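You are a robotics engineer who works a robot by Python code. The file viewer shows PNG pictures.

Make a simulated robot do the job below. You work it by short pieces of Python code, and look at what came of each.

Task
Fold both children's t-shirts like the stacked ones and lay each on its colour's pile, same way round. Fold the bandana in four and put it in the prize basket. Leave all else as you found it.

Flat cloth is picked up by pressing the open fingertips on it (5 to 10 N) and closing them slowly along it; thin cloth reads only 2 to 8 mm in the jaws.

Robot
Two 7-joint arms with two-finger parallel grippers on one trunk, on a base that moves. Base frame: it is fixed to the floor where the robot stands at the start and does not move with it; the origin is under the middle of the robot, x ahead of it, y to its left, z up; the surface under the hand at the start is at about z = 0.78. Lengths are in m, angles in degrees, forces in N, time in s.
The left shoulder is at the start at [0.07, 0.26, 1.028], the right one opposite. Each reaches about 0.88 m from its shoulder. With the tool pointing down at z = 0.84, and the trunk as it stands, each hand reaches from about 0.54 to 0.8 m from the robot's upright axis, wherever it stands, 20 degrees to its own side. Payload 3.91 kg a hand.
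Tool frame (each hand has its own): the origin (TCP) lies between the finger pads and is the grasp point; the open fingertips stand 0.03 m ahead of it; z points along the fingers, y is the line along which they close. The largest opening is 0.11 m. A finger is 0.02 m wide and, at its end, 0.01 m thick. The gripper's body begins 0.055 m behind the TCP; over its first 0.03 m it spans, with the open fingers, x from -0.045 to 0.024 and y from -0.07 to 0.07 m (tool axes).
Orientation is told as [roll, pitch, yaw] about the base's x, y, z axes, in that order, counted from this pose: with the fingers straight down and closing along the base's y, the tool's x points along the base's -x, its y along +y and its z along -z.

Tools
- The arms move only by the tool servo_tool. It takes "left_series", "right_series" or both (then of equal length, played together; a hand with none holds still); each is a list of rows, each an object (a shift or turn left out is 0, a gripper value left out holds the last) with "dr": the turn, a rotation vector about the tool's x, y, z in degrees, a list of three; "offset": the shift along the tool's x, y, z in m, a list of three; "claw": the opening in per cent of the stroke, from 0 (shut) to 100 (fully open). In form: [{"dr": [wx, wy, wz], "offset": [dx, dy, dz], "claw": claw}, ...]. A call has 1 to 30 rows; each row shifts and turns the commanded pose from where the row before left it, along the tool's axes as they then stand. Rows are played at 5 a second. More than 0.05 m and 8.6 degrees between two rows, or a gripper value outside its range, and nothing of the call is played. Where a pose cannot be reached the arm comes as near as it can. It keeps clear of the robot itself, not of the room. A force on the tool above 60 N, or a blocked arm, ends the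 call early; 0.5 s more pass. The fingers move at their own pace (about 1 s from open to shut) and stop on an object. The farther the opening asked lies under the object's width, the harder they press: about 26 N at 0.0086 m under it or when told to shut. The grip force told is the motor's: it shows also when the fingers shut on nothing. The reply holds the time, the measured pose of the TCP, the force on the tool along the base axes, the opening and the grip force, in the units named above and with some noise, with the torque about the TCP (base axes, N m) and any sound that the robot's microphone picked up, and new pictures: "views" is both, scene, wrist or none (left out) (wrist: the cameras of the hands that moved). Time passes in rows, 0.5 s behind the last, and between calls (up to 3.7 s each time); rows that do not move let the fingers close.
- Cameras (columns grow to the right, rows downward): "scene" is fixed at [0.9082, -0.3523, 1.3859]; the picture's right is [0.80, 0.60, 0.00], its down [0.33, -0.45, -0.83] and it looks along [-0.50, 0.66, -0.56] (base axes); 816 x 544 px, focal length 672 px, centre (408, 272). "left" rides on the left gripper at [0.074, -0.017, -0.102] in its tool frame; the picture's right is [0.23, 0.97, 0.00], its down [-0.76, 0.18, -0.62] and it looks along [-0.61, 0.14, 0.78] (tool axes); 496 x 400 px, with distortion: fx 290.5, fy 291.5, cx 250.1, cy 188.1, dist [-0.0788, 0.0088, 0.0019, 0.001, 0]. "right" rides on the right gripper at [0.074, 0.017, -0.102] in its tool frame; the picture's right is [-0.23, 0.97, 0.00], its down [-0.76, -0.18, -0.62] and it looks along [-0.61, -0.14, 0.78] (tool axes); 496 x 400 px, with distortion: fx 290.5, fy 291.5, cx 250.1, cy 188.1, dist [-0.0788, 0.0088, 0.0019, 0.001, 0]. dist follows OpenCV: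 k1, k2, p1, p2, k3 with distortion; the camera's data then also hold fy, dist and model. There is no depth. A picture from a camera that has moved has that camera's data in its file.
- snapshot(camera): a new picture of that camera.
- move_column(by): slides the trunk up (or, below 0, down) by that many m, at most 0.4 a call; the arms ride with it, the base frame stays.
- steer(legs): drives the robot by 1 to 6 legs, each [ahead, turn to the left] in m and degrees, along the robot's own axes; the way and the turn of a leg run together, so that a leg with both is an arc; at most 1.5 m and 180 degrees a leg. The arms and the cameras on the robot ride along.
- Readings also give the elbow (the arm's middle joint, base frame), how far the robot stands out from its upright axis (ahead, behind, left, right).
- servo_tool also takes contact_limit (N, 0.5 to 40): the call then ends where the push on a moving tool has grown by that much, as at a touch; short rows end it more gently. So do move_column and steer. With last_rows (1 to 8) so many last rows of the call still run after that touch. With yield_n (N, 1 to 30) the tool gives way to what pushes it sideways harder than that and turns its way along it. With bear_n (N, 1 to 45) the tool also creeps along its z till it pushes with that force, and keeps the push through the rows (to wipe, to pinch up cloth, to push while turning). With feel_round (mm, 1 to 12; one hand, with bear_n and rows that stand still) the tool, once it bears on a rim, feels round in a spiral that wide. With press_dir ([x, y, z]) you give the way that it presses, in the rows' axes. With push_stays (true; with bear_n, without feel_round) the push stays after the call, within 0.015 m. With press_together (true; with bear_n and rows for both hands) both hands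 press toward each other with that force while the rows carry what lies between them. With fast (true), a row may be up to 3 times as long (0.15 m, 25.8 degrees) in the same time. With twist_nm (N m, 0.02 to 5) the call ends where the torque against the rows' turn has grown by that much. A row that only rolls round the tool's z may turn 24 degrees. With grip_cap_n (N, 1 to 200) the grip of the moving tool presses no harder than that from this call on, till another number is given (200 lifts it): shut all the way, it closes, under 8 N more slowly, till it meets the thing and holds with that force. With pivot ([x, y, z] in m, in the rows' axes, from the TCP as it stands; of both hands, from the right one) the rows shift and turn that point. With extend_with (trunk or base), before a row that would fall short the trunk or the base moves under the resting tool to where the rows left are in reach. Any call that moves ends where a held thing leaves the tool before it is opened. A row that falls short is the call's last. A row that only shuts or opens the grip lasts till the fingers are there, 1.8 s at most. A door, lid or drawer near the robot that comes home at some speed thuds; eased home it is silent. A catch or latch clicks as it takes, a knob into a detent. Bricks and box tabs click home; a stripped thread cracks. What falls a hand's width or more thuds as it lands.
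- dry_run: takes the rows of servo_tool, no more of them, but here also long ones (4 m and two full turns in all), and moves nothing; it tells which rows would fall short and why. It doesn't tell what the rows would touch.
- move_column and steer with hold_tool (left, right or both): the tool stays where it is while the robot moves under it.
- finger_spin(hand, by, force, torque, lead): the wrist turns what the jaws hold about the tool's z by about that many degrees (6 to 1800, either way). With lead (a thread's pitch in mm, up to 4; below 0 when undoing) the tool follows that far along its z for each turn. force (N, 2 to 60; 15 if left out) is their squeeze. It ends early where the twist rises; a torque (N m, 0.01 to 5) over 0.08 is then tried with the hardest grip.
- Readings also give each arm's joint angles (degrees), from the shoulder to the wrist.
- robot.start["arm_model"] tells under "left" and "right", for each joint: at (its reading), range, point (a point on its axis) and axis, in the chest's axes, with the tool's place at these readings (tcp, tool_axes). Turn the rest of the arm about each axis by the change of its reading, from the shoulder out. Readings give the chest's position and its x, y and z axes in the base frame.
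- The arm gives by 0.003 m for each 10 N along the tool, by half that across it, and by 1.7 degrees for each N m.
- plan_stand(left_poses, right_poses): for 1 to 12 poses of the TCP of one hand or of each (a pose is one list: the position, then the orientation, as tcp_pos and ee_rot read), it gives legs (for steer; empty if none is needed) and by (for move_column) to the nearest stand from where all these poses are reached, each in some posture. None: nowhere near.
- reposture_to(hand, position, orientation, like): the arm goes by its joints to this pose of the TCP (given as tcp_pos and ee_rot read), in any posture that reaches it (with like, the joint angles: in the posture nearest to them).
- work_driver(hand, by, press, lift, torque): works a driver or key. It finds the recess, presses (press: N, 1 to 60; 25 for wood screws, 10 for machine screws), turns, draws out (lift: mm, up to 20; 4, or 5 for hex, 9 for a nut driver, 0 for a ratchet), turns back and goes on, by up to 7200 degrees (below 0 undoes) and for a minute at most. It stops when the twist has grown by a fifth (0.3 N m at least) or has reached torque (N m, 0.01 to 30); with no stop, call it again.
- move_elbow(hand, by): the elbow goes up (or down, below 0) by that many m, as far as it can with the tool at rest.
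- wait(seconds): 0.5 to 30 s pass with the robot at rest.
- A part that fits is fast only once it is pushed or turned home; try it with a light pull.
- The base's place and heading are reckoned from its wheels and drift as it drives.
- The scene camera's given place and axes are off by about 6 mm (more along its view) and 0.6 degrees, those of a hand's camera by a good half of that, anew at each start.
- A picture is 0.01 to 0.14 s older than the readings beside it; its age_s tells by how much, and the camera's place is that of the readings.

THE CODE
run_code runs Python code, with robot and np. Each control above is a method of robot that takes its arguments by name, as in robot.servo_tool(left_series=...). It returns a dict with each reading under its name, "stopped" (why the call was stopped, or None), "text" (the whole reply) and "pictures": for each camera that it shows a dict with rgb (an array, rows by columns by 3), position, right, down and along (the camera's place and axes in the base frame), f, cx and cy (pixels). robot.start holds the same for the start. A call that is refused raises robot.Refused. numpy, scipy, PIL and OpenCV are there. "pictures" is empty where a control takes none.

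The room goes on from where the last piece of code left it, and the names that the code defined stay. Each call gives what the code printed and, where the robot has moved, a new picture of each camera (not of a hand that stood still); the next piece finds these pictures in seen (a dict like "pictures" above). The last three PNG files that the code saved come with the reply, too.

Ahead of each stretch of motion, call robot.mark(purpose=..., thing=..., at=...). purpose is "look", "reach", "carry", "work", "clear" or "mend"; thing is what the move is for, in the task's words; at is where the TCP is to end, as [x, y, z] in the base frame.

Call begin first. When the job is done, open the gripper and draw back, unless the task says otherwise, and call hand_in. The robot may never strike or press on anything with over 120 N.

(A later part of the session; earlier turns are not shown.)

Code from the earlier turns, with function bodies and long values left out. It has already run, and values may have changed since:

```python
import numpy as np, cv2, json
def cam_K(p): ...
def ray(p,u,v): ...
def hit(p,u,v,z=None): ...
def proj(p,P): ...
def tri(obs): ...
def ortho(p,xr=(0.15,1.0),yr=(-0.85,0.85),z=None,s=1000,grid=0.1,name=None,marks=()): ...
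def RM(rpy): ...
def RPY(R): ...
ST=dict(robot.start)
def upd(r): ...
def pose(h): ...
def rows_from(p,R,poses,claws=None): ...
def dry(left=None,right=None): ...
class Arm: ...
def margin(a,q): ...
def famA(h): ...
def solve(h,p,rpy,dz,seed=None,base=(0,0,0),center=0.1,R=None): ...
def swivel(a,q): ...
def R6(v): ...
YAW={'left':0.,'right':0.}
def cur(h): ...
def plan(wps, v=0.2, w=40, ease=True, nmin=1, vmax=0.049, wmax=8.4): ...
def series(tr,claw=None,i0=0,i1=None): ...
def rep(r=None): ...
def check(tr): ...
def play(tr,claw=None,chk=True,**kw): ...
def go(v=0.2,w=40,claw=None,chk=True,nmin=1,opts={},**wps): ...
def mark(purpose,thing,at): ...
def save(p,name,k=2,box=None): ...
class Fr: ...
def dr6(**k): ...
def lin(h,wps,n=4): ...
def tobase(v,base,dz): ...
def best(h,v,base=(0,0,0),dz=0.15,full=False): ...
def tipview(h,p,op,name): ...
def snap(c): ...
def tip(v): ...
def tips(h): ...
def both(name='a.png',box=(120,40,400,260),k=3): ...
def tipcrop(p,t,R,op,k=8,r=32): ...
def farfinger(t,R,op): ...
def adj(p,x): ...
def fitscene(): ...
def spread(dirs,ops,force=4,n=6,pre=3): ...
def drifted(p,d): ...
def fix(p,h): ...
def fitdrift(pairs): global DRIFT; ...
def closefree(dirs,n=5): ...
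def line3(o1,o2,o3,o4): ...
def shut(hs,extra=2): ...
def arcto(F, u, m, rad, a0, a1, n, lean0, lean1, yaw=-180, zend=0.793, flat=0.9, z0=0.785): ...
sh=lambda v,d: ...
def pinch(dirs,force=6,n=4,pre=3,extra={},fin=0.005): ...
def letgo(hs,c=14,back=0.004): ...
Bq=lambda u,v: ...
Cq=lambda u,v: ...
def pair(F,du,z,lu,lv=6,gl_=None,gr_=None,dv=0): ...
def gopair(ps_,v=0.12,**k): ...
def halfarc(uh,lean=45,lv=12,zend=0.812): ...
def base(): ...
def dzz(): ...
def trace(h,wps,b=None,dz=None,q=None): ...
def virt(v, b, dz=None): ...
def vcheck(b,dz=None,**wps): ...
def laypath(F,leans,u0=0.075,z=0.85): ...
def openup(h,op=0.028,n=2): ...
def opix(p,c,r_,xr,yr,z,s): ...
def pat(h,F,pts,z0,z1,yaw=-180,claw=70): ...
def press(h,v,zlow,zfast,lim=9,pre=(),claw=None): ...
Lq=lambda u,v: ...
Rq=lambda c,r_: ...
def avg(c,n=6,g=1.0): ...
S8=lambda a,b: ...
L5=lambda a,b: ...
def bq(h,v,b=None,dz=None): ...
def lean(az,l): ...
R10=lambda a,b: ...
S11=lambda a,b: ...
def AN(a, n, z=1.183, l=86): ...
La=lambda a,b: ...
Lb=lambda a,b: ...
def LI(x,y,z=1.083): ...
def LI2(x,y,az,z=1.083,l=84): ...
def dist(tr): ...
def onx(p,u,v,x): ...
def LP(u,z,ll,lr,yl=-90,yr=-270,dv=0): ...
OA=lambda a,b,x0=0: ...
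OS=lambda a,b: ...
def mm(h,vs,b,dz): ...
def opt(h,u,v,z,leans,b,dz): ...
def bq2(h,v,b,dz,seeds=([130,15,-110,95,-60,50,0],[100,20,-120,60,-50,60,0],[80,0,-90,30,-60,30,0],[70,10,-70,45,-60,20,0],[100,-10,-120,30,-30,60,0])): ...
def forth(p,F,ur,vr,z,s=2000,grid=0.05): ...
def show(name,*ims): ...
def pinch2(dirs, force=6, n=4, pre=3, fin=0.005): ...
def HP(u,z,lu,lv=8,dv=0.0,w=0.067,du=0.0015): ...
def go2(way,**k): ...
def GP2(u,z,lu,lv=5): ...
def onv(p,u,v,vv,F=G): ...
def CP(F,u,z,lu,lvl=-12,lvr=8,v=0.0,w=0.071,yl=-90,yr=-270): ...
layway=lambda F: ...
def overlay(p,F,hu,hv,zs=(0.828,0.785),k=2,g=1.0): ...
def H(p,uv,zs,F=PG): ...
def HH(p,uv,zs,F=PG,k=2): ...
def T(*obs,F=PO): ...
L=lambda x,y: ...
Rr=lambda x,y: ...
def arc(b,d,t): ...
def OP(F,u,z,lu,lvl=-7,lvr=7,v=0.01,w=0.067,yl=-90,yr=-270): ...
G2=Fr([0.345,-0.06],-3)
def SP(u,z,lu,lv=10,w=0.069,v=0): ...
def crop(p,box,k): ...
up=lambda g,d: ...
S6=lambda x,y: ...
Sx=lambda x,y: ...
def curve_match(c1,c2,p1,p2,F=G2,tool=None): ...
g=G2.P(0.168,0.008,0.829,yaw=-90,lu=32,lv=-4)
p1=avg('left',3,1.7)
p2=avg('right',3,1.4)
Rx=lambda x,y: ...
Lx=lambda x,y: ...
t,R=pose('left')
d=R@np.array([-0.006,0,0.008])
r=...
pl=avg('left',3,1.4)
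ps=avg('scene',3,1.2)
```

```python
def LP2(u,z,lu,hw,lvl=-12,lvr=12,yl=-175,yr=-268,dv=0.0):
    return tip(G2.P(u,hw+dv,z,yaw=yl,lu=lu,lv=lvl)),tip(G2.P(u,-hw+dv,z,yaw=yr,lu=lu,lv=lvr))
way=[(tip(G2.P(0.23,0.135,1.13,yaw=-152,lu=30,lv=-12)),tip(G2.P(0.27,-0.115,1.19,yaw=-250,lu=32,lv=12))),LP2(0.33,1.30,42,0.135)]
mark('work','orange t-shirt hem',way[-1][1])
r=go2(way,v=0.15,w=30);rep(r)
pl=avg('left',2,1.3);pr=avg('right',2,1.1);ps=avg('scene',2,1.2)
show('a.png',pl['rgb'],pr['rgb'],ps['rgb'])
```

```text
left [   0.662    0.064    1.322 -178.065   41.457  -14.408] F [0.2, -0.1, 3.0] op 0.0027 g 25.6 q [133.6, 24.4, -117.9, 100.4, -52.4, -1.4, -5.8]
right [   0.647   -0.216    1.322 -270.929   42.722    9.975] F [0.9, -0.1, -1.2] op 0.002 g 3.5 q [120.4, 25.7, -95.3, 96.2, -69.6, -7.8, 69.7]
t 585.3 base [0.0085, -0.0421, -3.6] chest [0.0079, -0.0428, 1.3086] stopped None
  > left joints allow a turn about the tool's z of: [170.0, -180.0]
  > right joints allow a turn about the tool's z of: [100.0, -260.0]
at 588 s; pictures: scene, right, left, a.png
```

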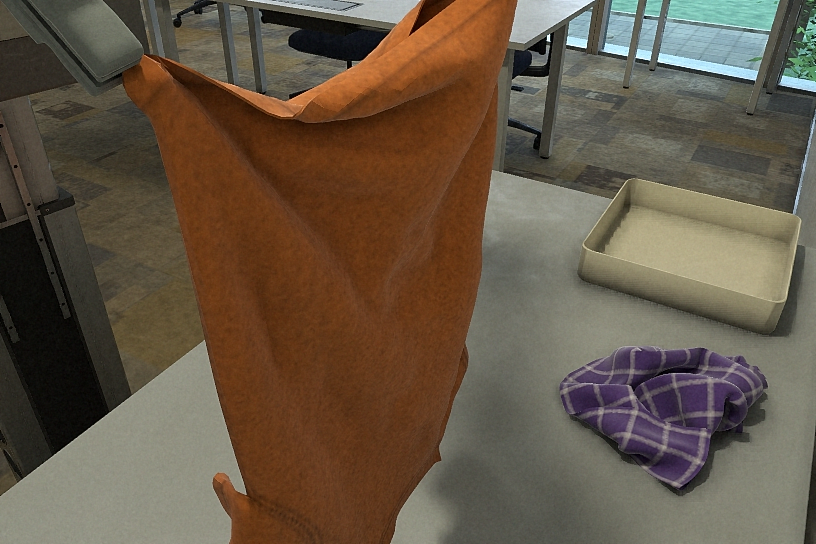

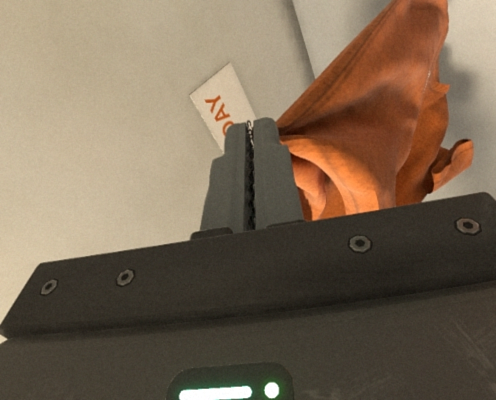

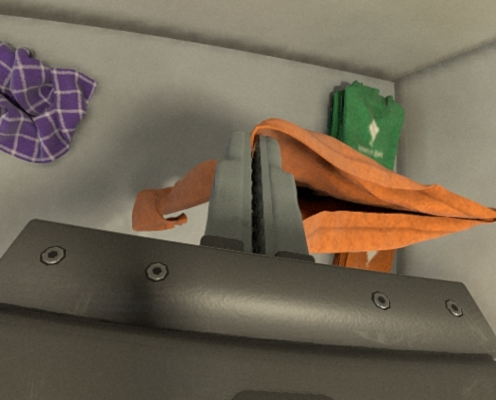

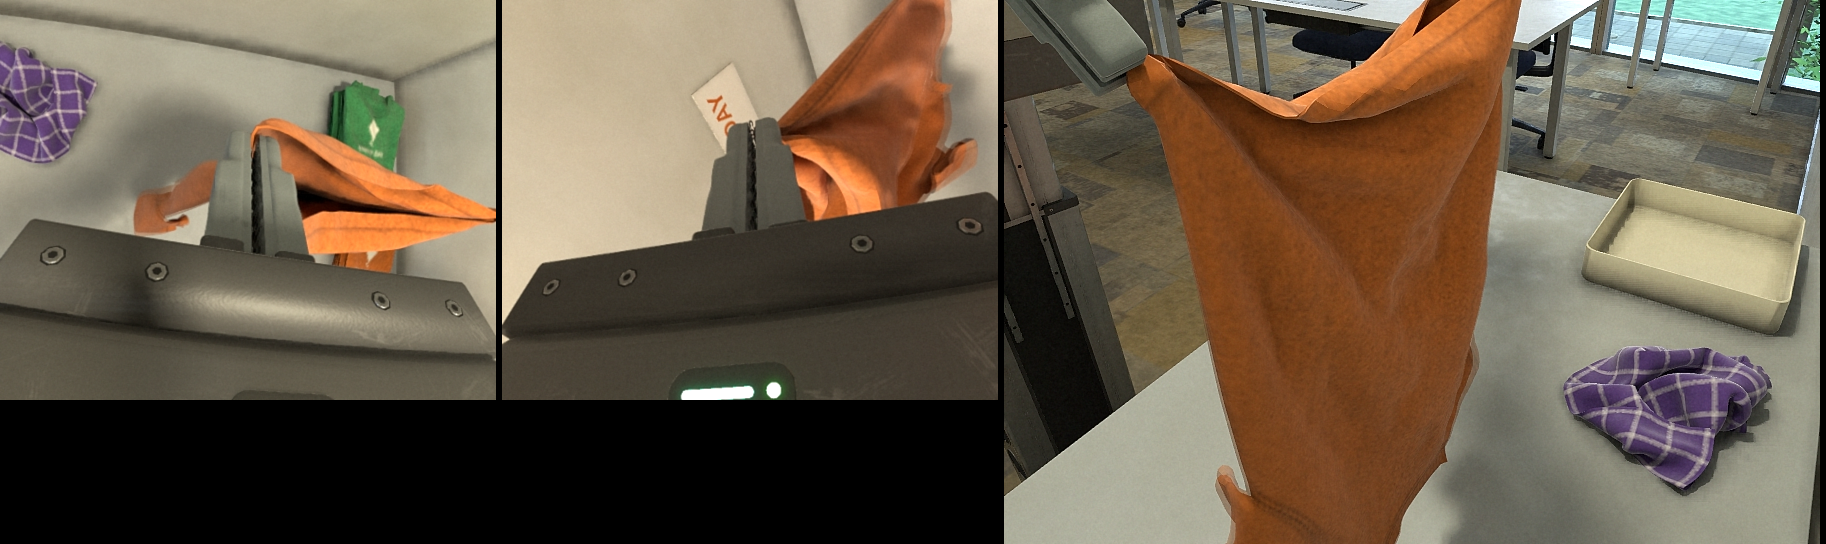

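```python
rep()
w=LP2(0.455,1.285,46,0.149)
mark('work','orange t-shirt hem',w[1])
r=go2([w],v=0.09,w=25);rep(r)
pl=avg('left',2,1.3);pr=avg('right',2,1.1);ps=avg('scene',2,1.2)
show('a.png',pl['rgb'],pr['rgb'],ps['rgb'])
```

```text
left [   0.662    0.064    1.322 -178.065   41.457  -14.408] F [0.2, -0.1, 3.0] op 0.0027 g 25.6 q [133.6, 24.4, -117.9, 100.4, -52.4, -1.4, -5.8]
right [   0.647   -0.216    1.322 -270.929   42.722    9.975] F [0.9, -0.1, -1.2] op 0.002 g 3.5 q [120.4, 25.7, -95.3, 96.2, -69.6, -7.8, 69.7]
t 585.3 base [0.0085, -0.0421, -3.6] chest [0.0079, -0.0428, 1.3086] stopped None
left [   0.786    0.071    1.306 -178.308   45.186  -14.442] F [0.7, 0.2, 3.1] op 0.0027 g 26.0 q [123.2, 17.6, -122.3, 72.1, -43.1, 3.6, -22.4]
right [   0.77    -0.238    1.305 -271.051   46.729    9.567] F [0.9, 0.4, -0.4] op 0.002 g 3.2 q [113.7, 18.4, -100.7, 66.5, -56.5, -5.1, 48.2]
t 591.8 base [0.0085, -0.0421, -3.6] chest [0.0075, -0.0431, 1.3081] stopped None
  > left joints allow a turn about the tool's z of: [160.0, -230.0]
  > right joints allow a turn about the tool's z of: [160.0, -250.0]
at 595 s; pictures: scene, right, left, a.png
```

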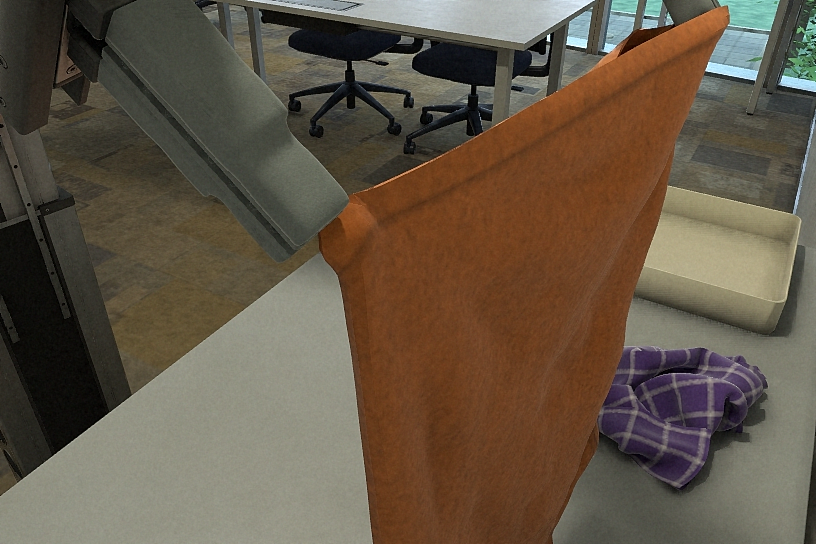

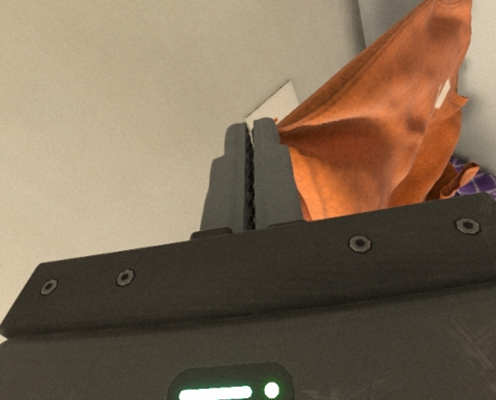

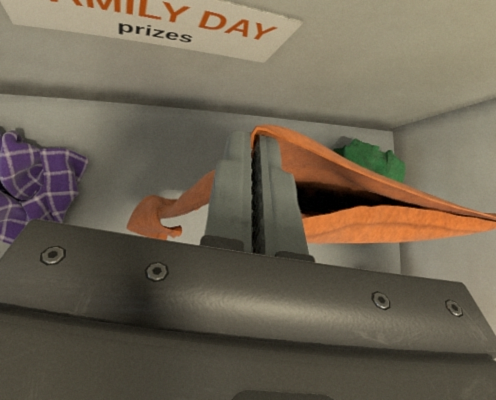

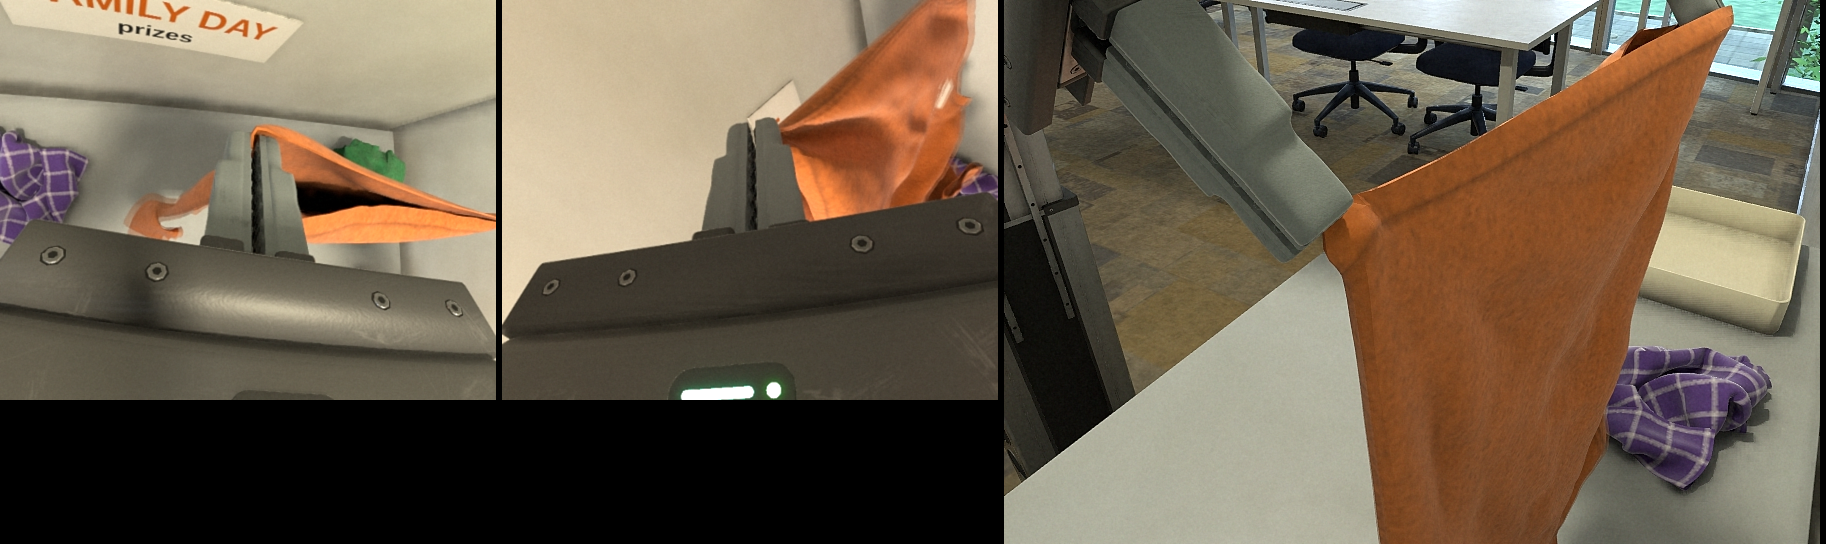

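```python
hw=0.149;dv=-0.012
way=[LP2(0.455,1.245,46,hw,dv=dv),LP2(0.415,1.19,42,hw,dv=dv),LP2(0.32,1.10,34,hw,dv=dv),LP2(0.195,0.975,28,hw,dv=dv,lvr=18,yr=-262),LP2(0.08,0.865,26,hw,dv=dv,lvr=22,yr=-256)]
end=[LP2(0.022,0.812,24,hw,dv=dv,lvl=-15,lvr=24,yr=-255),LP2(-0.008,0.795,24,hw,dv=dv,lvl=-15,lvr=24,yr=-255)]
print(check(plan({'left':[w[0] for w in way+end],'right':[w[1] for w in way+end]})))
mark('carry','orange t-shirt',end[-1][1])
r=go2(way,v=0.16,w=25);rep(r)
pl=avg('left',2,1.3);pr=avg('right',2,1.1);ps=avg('scene',2,1.2)
show('a.png',forth(pl,G2,(-0.05,0.55),(-0.3,0.3),0.787,s=1200),forth(pr,G2,(-0.05,0.55),(-0.3,0.3),0.787,s=1200))
```

```text
every row is in reach
left [   0.42     0.078    0.891 -177.788   25.393  -13.088] F [0.1, 0.2, 1.8] op 0.0027 g 25.5 q [79.8, 25.4, -124.3, 127.7, -49.2, -57.2, 3.9]
right [   0.401   -0.236    0.89  -259.185   26.973   20.434] F [0.6, 0.1, -0.4] op 0.002 g 3.5 q [66.3, 45.6, -111.4, 127.4, -24.5, -49.4, 32.9]
t 599.7 base [0.0085, -0.0421, -3.6] chest [0.0079, -0.0432, 1.3088] stopped None
  > left joints allow a turn about the tool's z of: [180.0, -170.0]
  > right joints allow a turn about the tool's z of: [140.0, -210.0]
at 600 s; pictures: scene, right, left, a.png
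```

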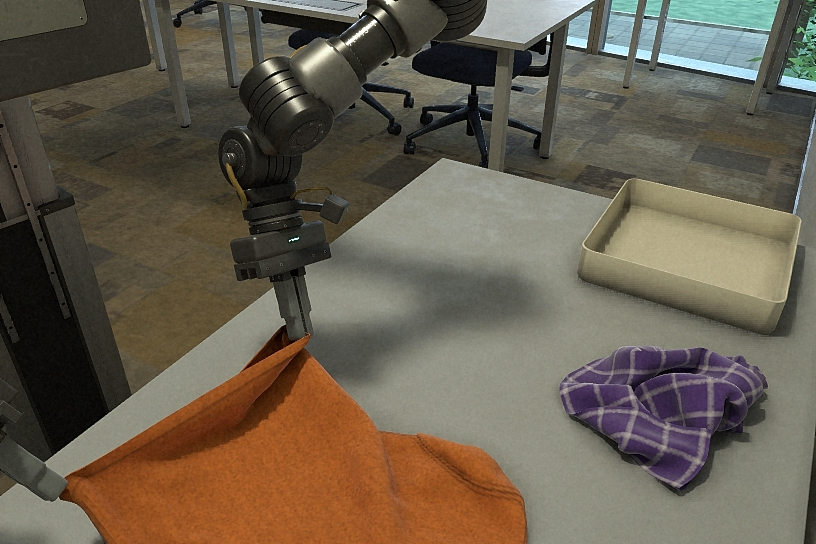

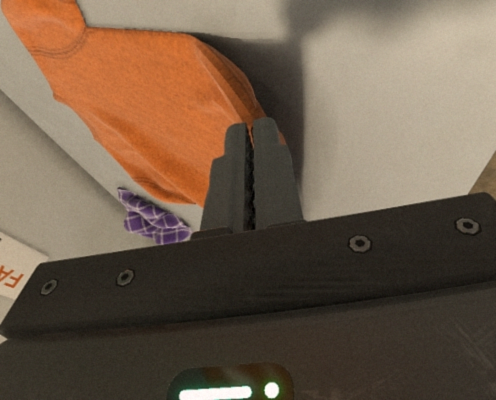

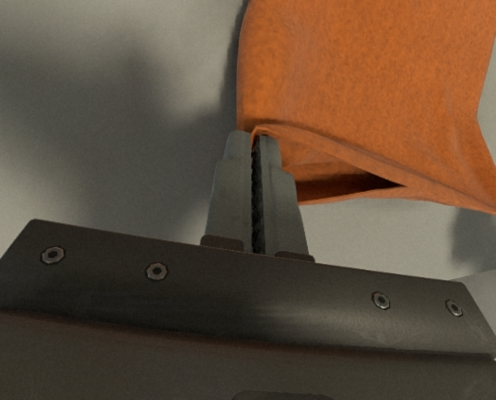

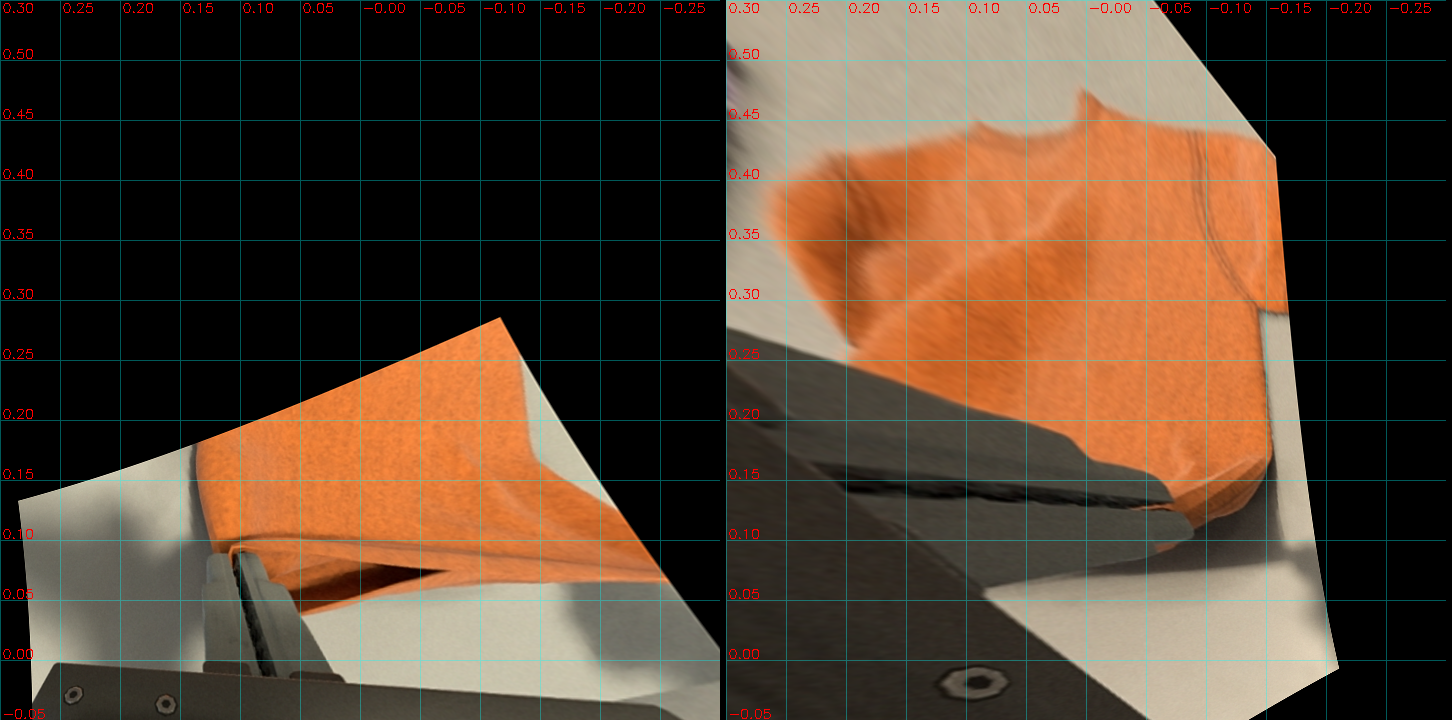

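```python
r=go2(end,v=0.1,w=25)
mark('clear','orange t-shirt',cur('left')+[0,0,0.08,0,0,0])
r=letgo(['left','right'],c=14)
a,b_=cur('left'),cur('right')
r=go(v=0.12,left=[sh(a,-0.03*R6(a)[:,2]),sh(a,-0.03*R6(a)[:,2]+[0.03,0.0,0.08])],right=[sh(b_,-0.03*R6(b_)[:,2]),sh(b_,-0.03*R6(b_)[:,2]+[0.03,0,0.08])]); rep(r)
pl=avg('left',3,1.3);pr=avg('right',3,1.1);ps=avg('scene',4,1.1)
show('a.png',forth(ps,G2,(-0.05,0.5),(-0.3,0.3),0.787,s=1200),forth(pr,G2,(-0.05,0.5),(-0.3,0.3),0.787,s=1200))
show('b.png',crop(ps,(60,340,560,544),3))
```

```text
left [   0.349    0.094    0.932 -177.823   23.116  -16.6  ] F [-0.3, 0.7, 2.0] op 0.0156 g 0.2 q [91.9, 12.8, -144.6, 143.9, -40.5, -67.5, 23.6]
right [   0.332   -0.246    0.928 -257.771   25.134   22.692] F [0.6, 0.2, -0.3] op 0.0151 g 0.1 q [72.0, 50.1, -121.6, 141.4, -19.1, -55.5, 32.3]
t 605.3 base [0.0085, -0.0421, -3.7] chest [0.0076, -0.0431, 1.3073] stopped None
  > left joints allow a turn about the tool's z of: [200.0, -150.0]
  > right joints allow a turn about the tool's z of: [150.0, -210.0]
at 605 s; pictures: scene, right, left, a.png, b.png
```

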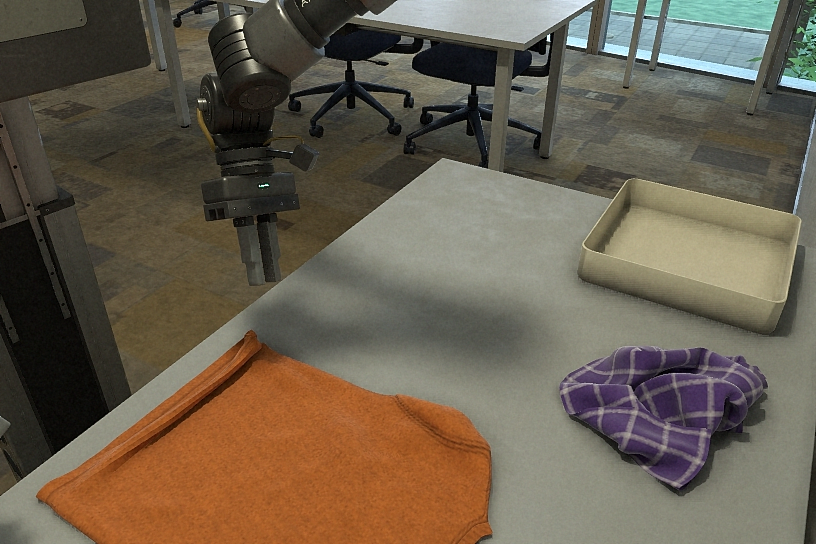

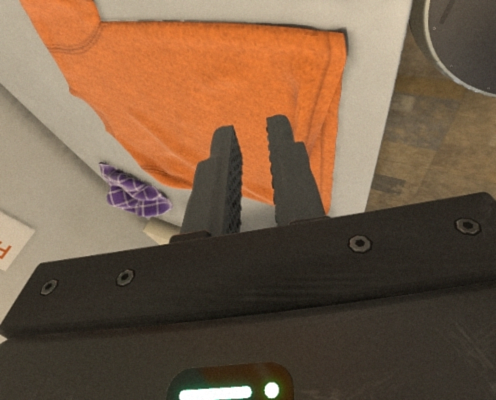

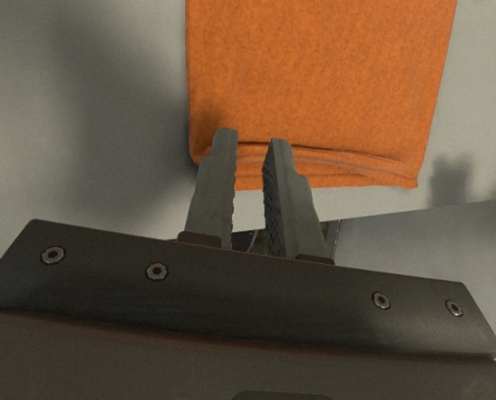

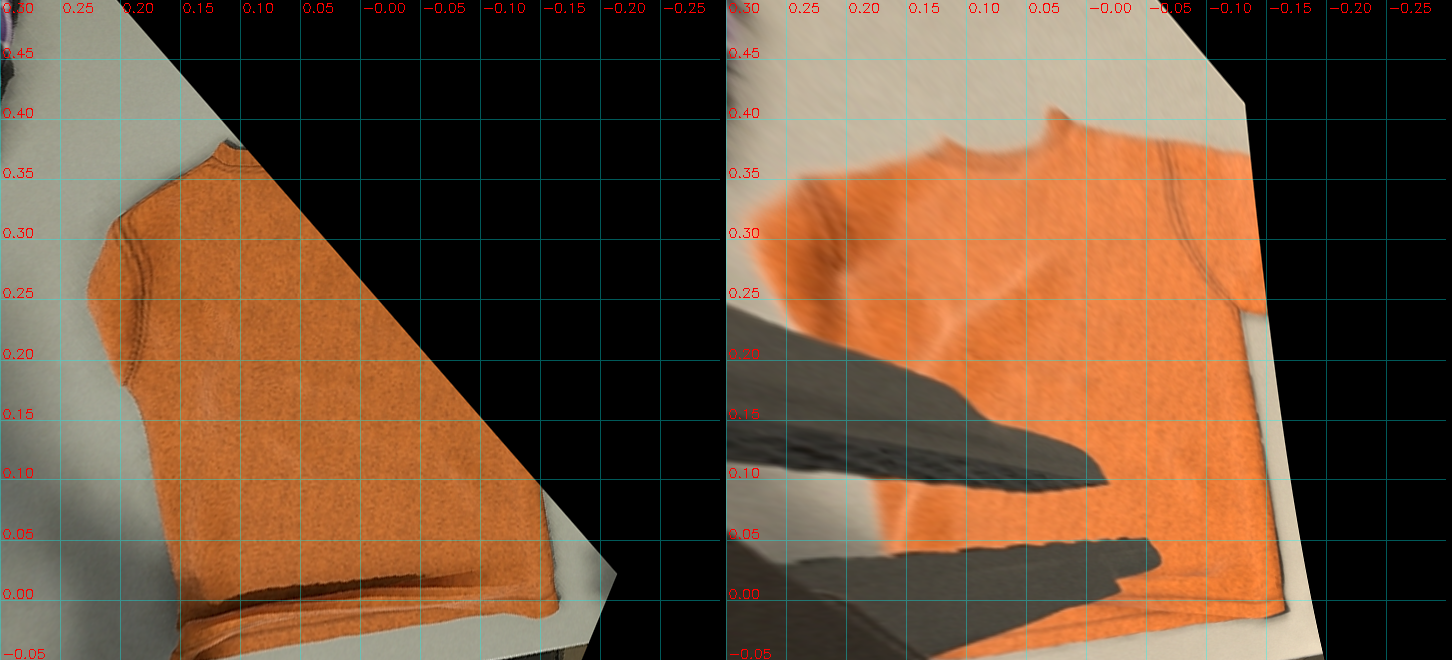

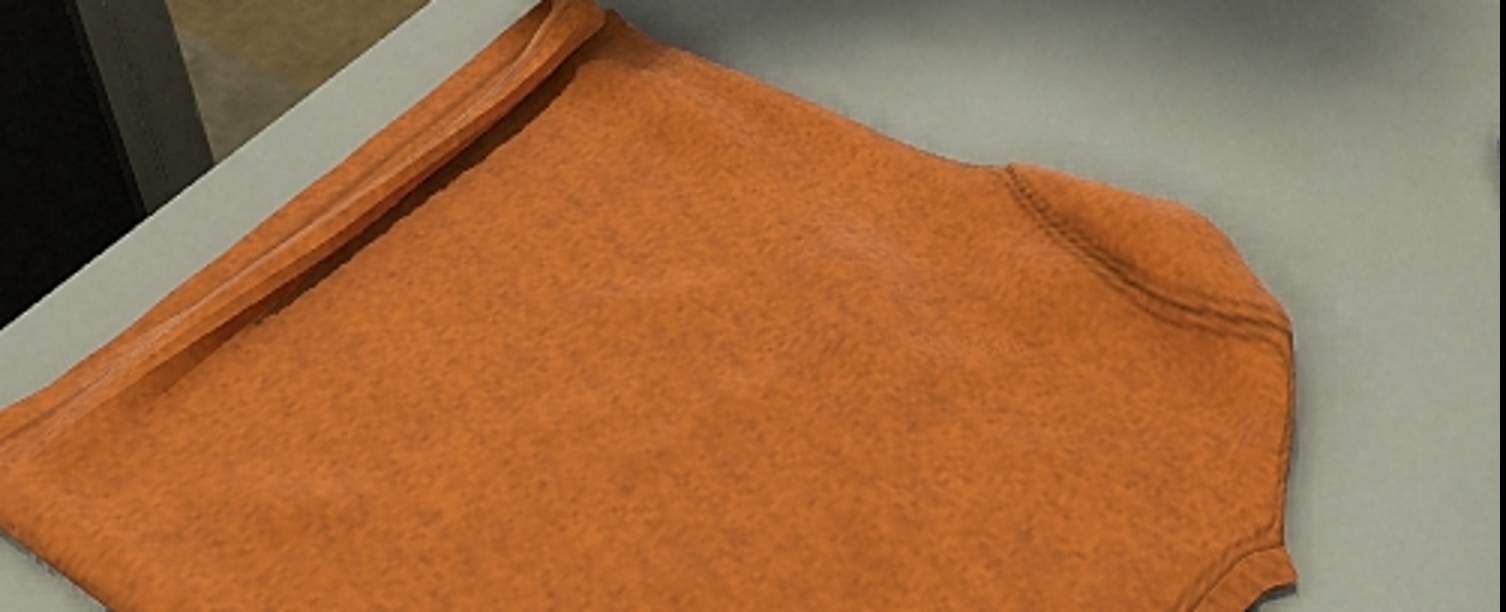

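```python
ps=avg('scene',8,1.1);pl=avg('left',6,1.2)
o=np.array(G2(-0.031,-0.008));H=Fr([o[0],o[1]],7.0)
show('a.png',crop(ps,(170,315,310,425),7),crop(pl,(170,100,330,210),6))
show('b.png',forth(ps,H,(-0.05,0.47),(-0.22,0.25),0.787,s=1600),forth(pr,H,(-0.05,0.47),(-0.22,0.25),0.787,s=1600))
```

```text
at 605 s; pictures: a.png, b.png
```

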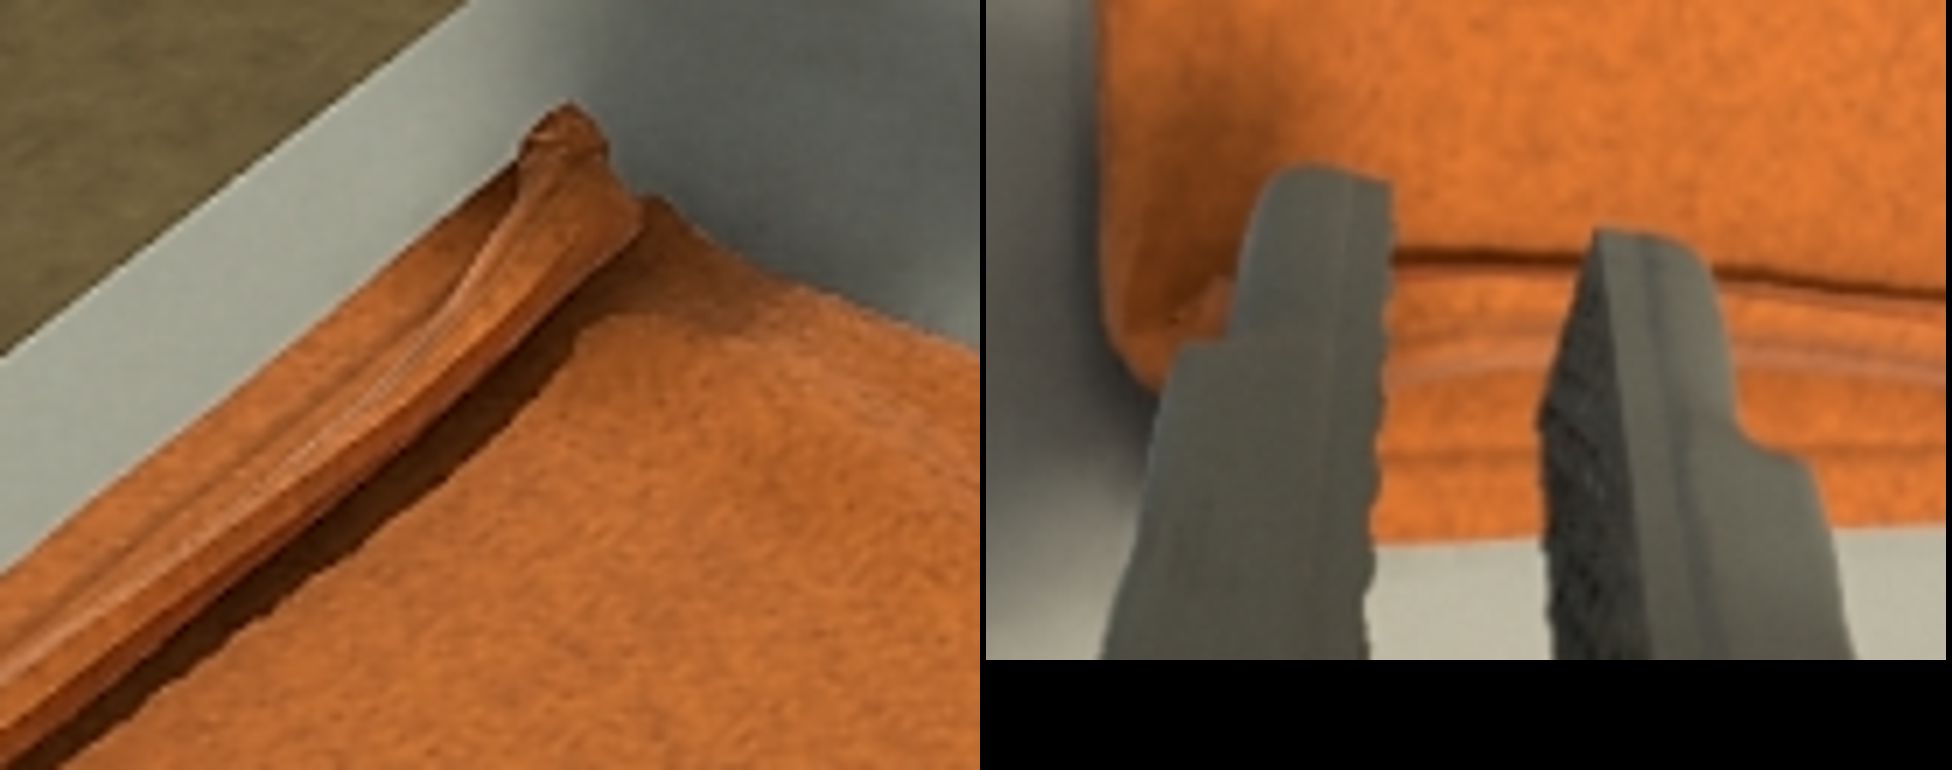

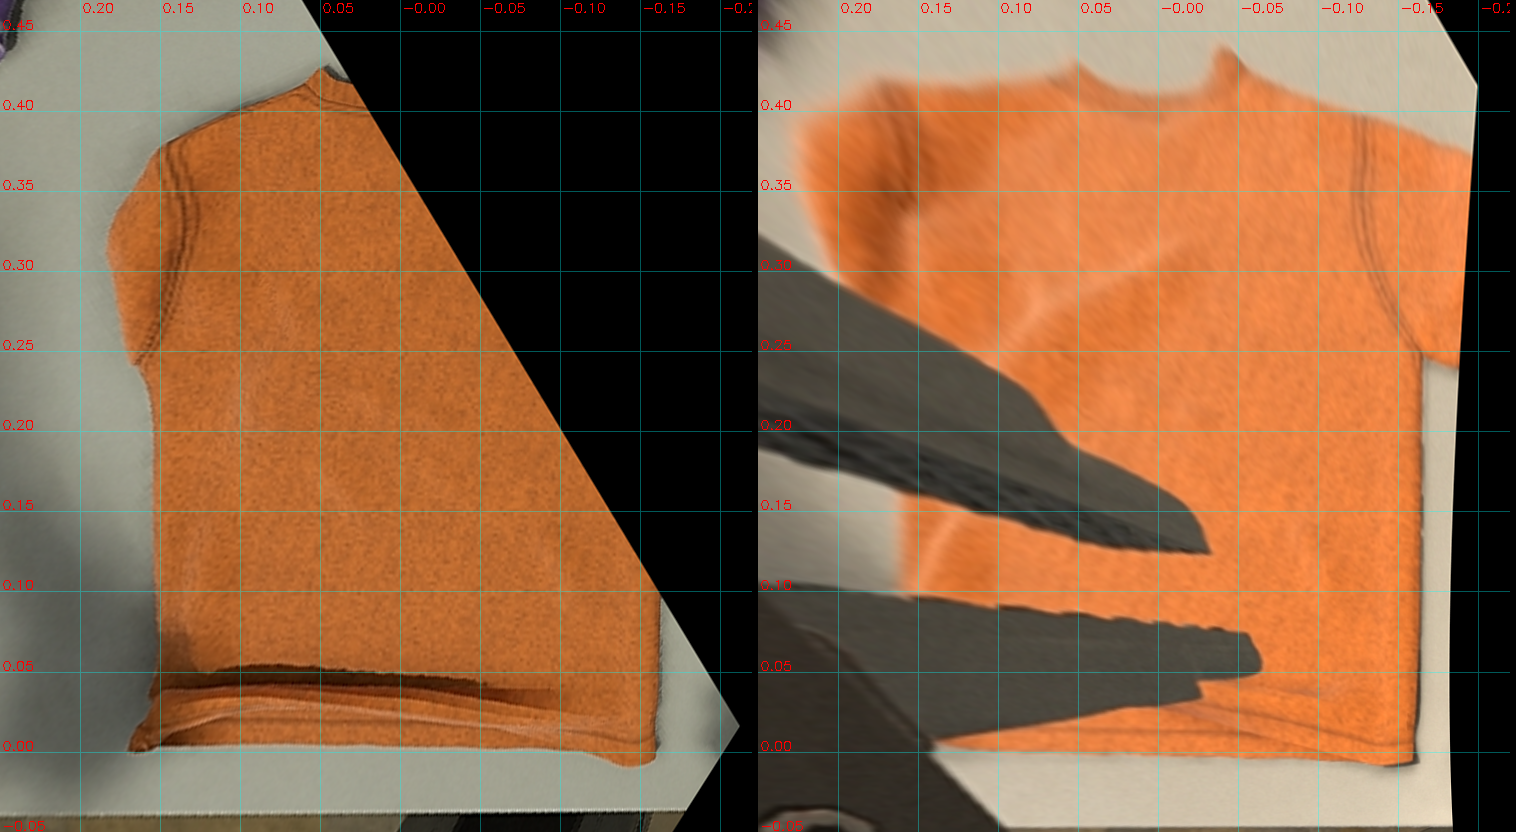

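```python
b=base()
def bq3(h,v,hd,dz): return bq2(h,tip(v),(b[0],b[1],hd),dz)[0]
for dz in (0.28,0.15):
    print('dz',dz)
    print(' flick',[bq3('left',H.P(u,0.11,0.793,yaw=-185,lu=l,lv=-5),-3.7,dz) for u in (0.075,0.0) for l in (0,8)])
    for hd in (5,9,13): print(' Lstart',hd,bq3('right',H.P(0.022,0.14,0.785,yaw=-180,lv=1),hd,dz),bq3('left',H.P(0.315,0.165,0.79,yaw=-180,lu=8),hd,dz))
    for hd in (0,-4,-8): print(' Lend',hd,bq3('right',H.P(0.022,0.02,0.798,yaw=-180,lv=45),hd,dz),bq3('left',H.P(0.315,0.0,0.806,yaw=-180,lu=28,lv=22),hd,dz))
    for hd in (-8,-12,-15): print(' Rstart',hd,bq3('left',H.P(0.02,-0.149,0.785,yaw=-180,lv=-2),hd,dz),bq3('right',H.P(0.32,-0.21,0.785,yaw=-180,lu=7),hd,dz))
    for hd in (0,4,8): print(' Rend',hd,bq3('left',H.P(0.02,-0.025,0.798,yaw=-180,lv=-45),hd,dz),bq3('right',H.P(0.31,0.055,0.806,yaw=-180,lu=28,lv=-20),hd,dz))
print(H.P(0,0,0.8),H.P(0,0,0.8,yaw=-180))
```

```text
dz 0.28
 flick [25, 22, 22, 17]
 Lstart 5 6 27
 Lstart 9 9 24
 Lstart 13 13 16
 Lend 0 38 9
 Lend -4 41 9
 Lend -8 43 8
 Rstart -8 4 6
 Rstart -12 8 -13
 Rstart -15 11 -27
 Rend 0 36 5
 Rend 4 39 8
 Rend 8 42 8
dz 0.15
 flick [14, 10, 3, 1]
 Lstart 5 3 23
 Lstart 9 6 23
 Lstart 13 9 21
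 Lend 0 18 -4
 Lend -4 21 4
 Lend -8 24 6
 Rstart -8 2 24
 Rstart -12 6 15
 Rstart -15 9 8
 Rend 0 16 -11
 Rend 4 19 1
 Rend 8 22 4
[   0.3136238    -0.06636662    0.8        -173.            0.            0.        ] [   0.3136238    -0.06636662    0.8        -173.            0.            0.        ]
at 605 s; pictures: none, as the robot has not moved
```

```python
F_=lambda u,z,v=0.112:tip(H.P(u,v,z,yaw=-182,lu=2,lv=-4))
mark('work','orange t-shirt hem',F_(0.0,0.794))
r=go(v=0.09,w=30,left=[F_(0.075,0.83,0.12),F_(0.07,0.7965),F_(0.055,0.7935),F_(0.02,0.7935),F_(0.002,0.796),F_(-0.003,0.82),F_(0.01,0.87,0.13)]);rep(r)
ps=avg('scene',4,1.1)
show('a.png',crop(ps,(20,310,330,544),4))
```

```text
left [   0.307    0.067    0.9   -175.171    2.505   -3.5  ] F [-0.1, 0.0, 0.2] op 0.0156 g 0.0 q [83.4, 9.2, -124.5, 135.1, -66.4, -33.4, 39.9]
right [   0.333   -0.245    0.928 -257.756   25.035   22.673] F [1.1, 0.0, -0.3] op 0.0151 g 0.0 q [71.5, 50.2, -121.3, 141.1, -18.8, -55.4, 31.7]
t 608.8 base [0.0085, -0.0421, -3.6] chest [0.0078, -0.0428, 1.3089] stopped None
  > left joints allow a turn about the tool's z of: [210.0, -130.0]
at 609 s; pictures: scene, left, a.png
```

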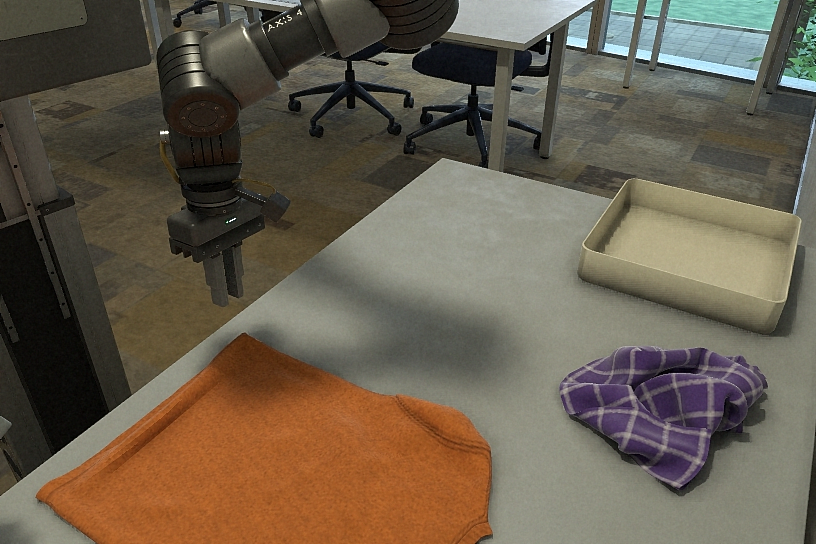

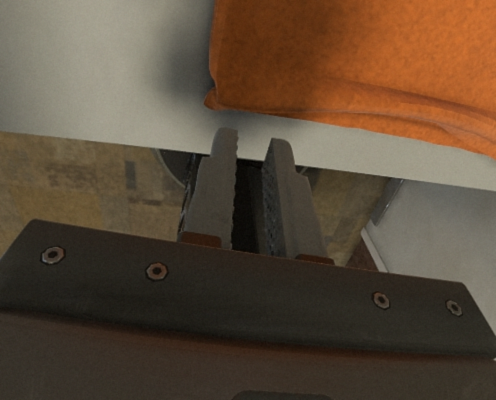

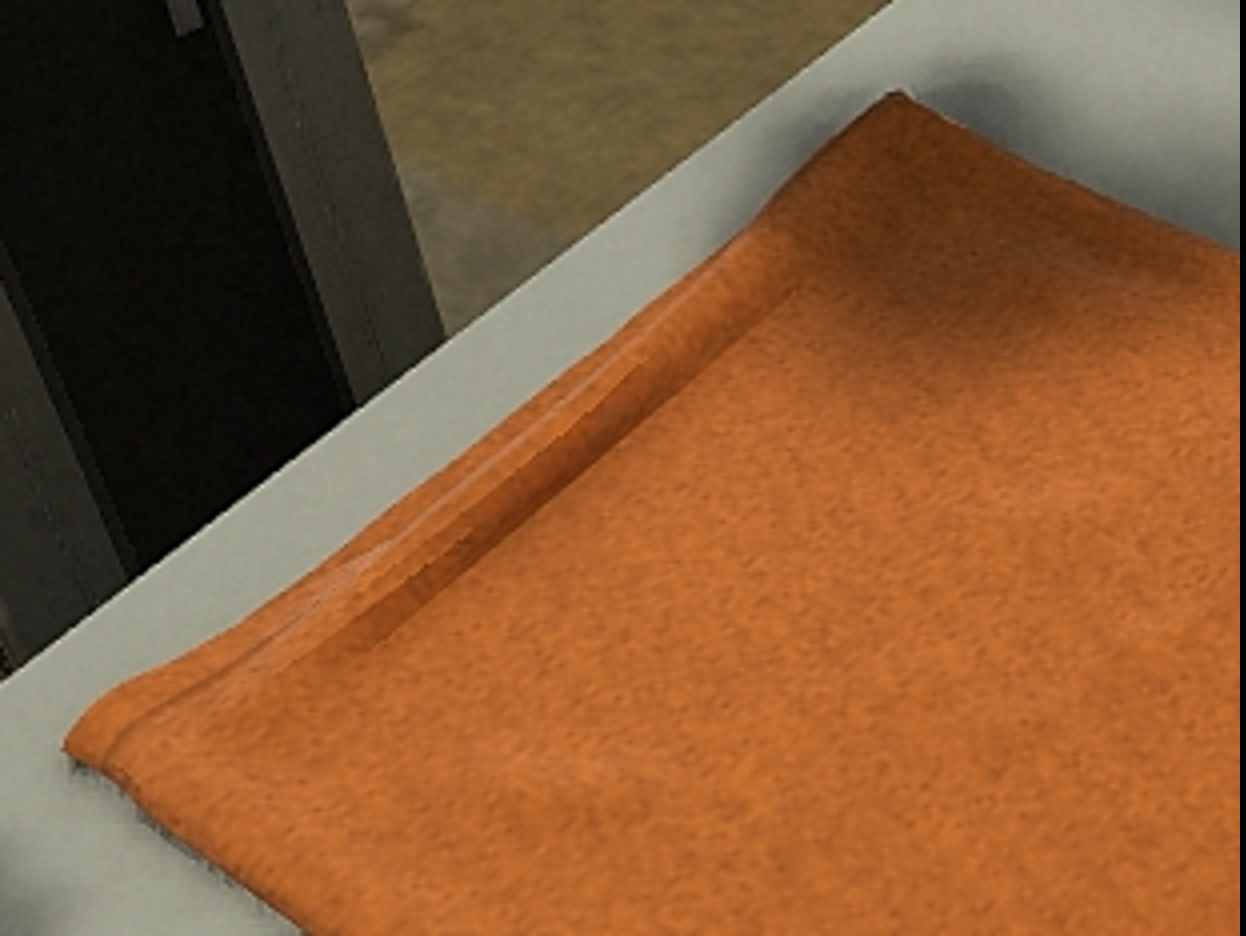

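```python
print('corner',H.inv(hit(snap('left'),204,104,0.787)),H.inv(hit(snap('left'),213,30,0.785)))
mark('reach','orange t-shirt left sleeve and hem corner',H.P(0.02,0.14,0.86))
h0=base()[2];r=upd(robot.steer(legs=[[0,12]]));dh=base()[2]-h0;YAW['left']+=dh;YAW['right']+=dh
Fq=lambda u,z,v=-0.005,lu=2,lv=6:tip(H.P(u,v,z,yaw=-180,lu=lu,lv=lv))
wr=[Fq(0.075,0.84,-0.02,5,8),Fq(0.068,0.797),Fq(0.052,0.7935),Fq(0.02,0.7935),Fq(0.002,0.796),Fq(0.0,0.83,0.01),Fq(0.02,0.85,0.10,1,3),Fq(0.02,0.835,0.14,0,2)]
A=cur('left');Bv=tip(H.P(0.315,0.17,0.85,yaw=-180,lu=10,lv=-2))
wl=[A+(Bv-A)*f+np.r_[0,0,0.03*np.sin(np.pi*f),0,0,0] for f in (0.6,0.72,0.76,0.82,0.86,0.92,0.98,1.0)]
r=go(v=0.13,w=45,left=wl,right=wr,claw={'left':30});rep(r)
pl=avg('left',4,1.2);pr=avg('right',4,1.2);ps=avg('scene',4,1.1)
show('a.png',forth(pl,H,(0.2,0.42),(0.06,0.26),0.795,s=3000,grid=0.02),forth(pr,H,(-0.05,0.17),(0.02,0.22),0.785,s=3000,grid=0.02))
```

```text
corner [-0.00068558  0.15845413] [0.05124684 0.15808436]
left [   0.6      0.141    0.88  -173.091   10.093   -0.971] F [0.1, 0.1, 0.8] op 0.0326 g 0.2 q [85.3, 5.1, -121.8, 67.8, -51.9, -0.9, -25.2]
right [   0.316    0.074    0.865 -172.8     -0.251    1.984] F [1.0, -0.2, -0.6] op 0.0151 g 0.1 q [78.5, -15.6, -117.2, 97.8, -65.7, -15.0, 24.1]
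t 618.5 base [0.0072, -0.0412, 8.4] chest [0.0079, -0.0426, 1.3086] stopped None
  > left joints allow a turn about the tool's z of: [160.0, -230.0]
  > right joints allow a turn about the tool's z of: [150.0, -200.0]
at 619 s; pictures: scene, right, left, a.png
```

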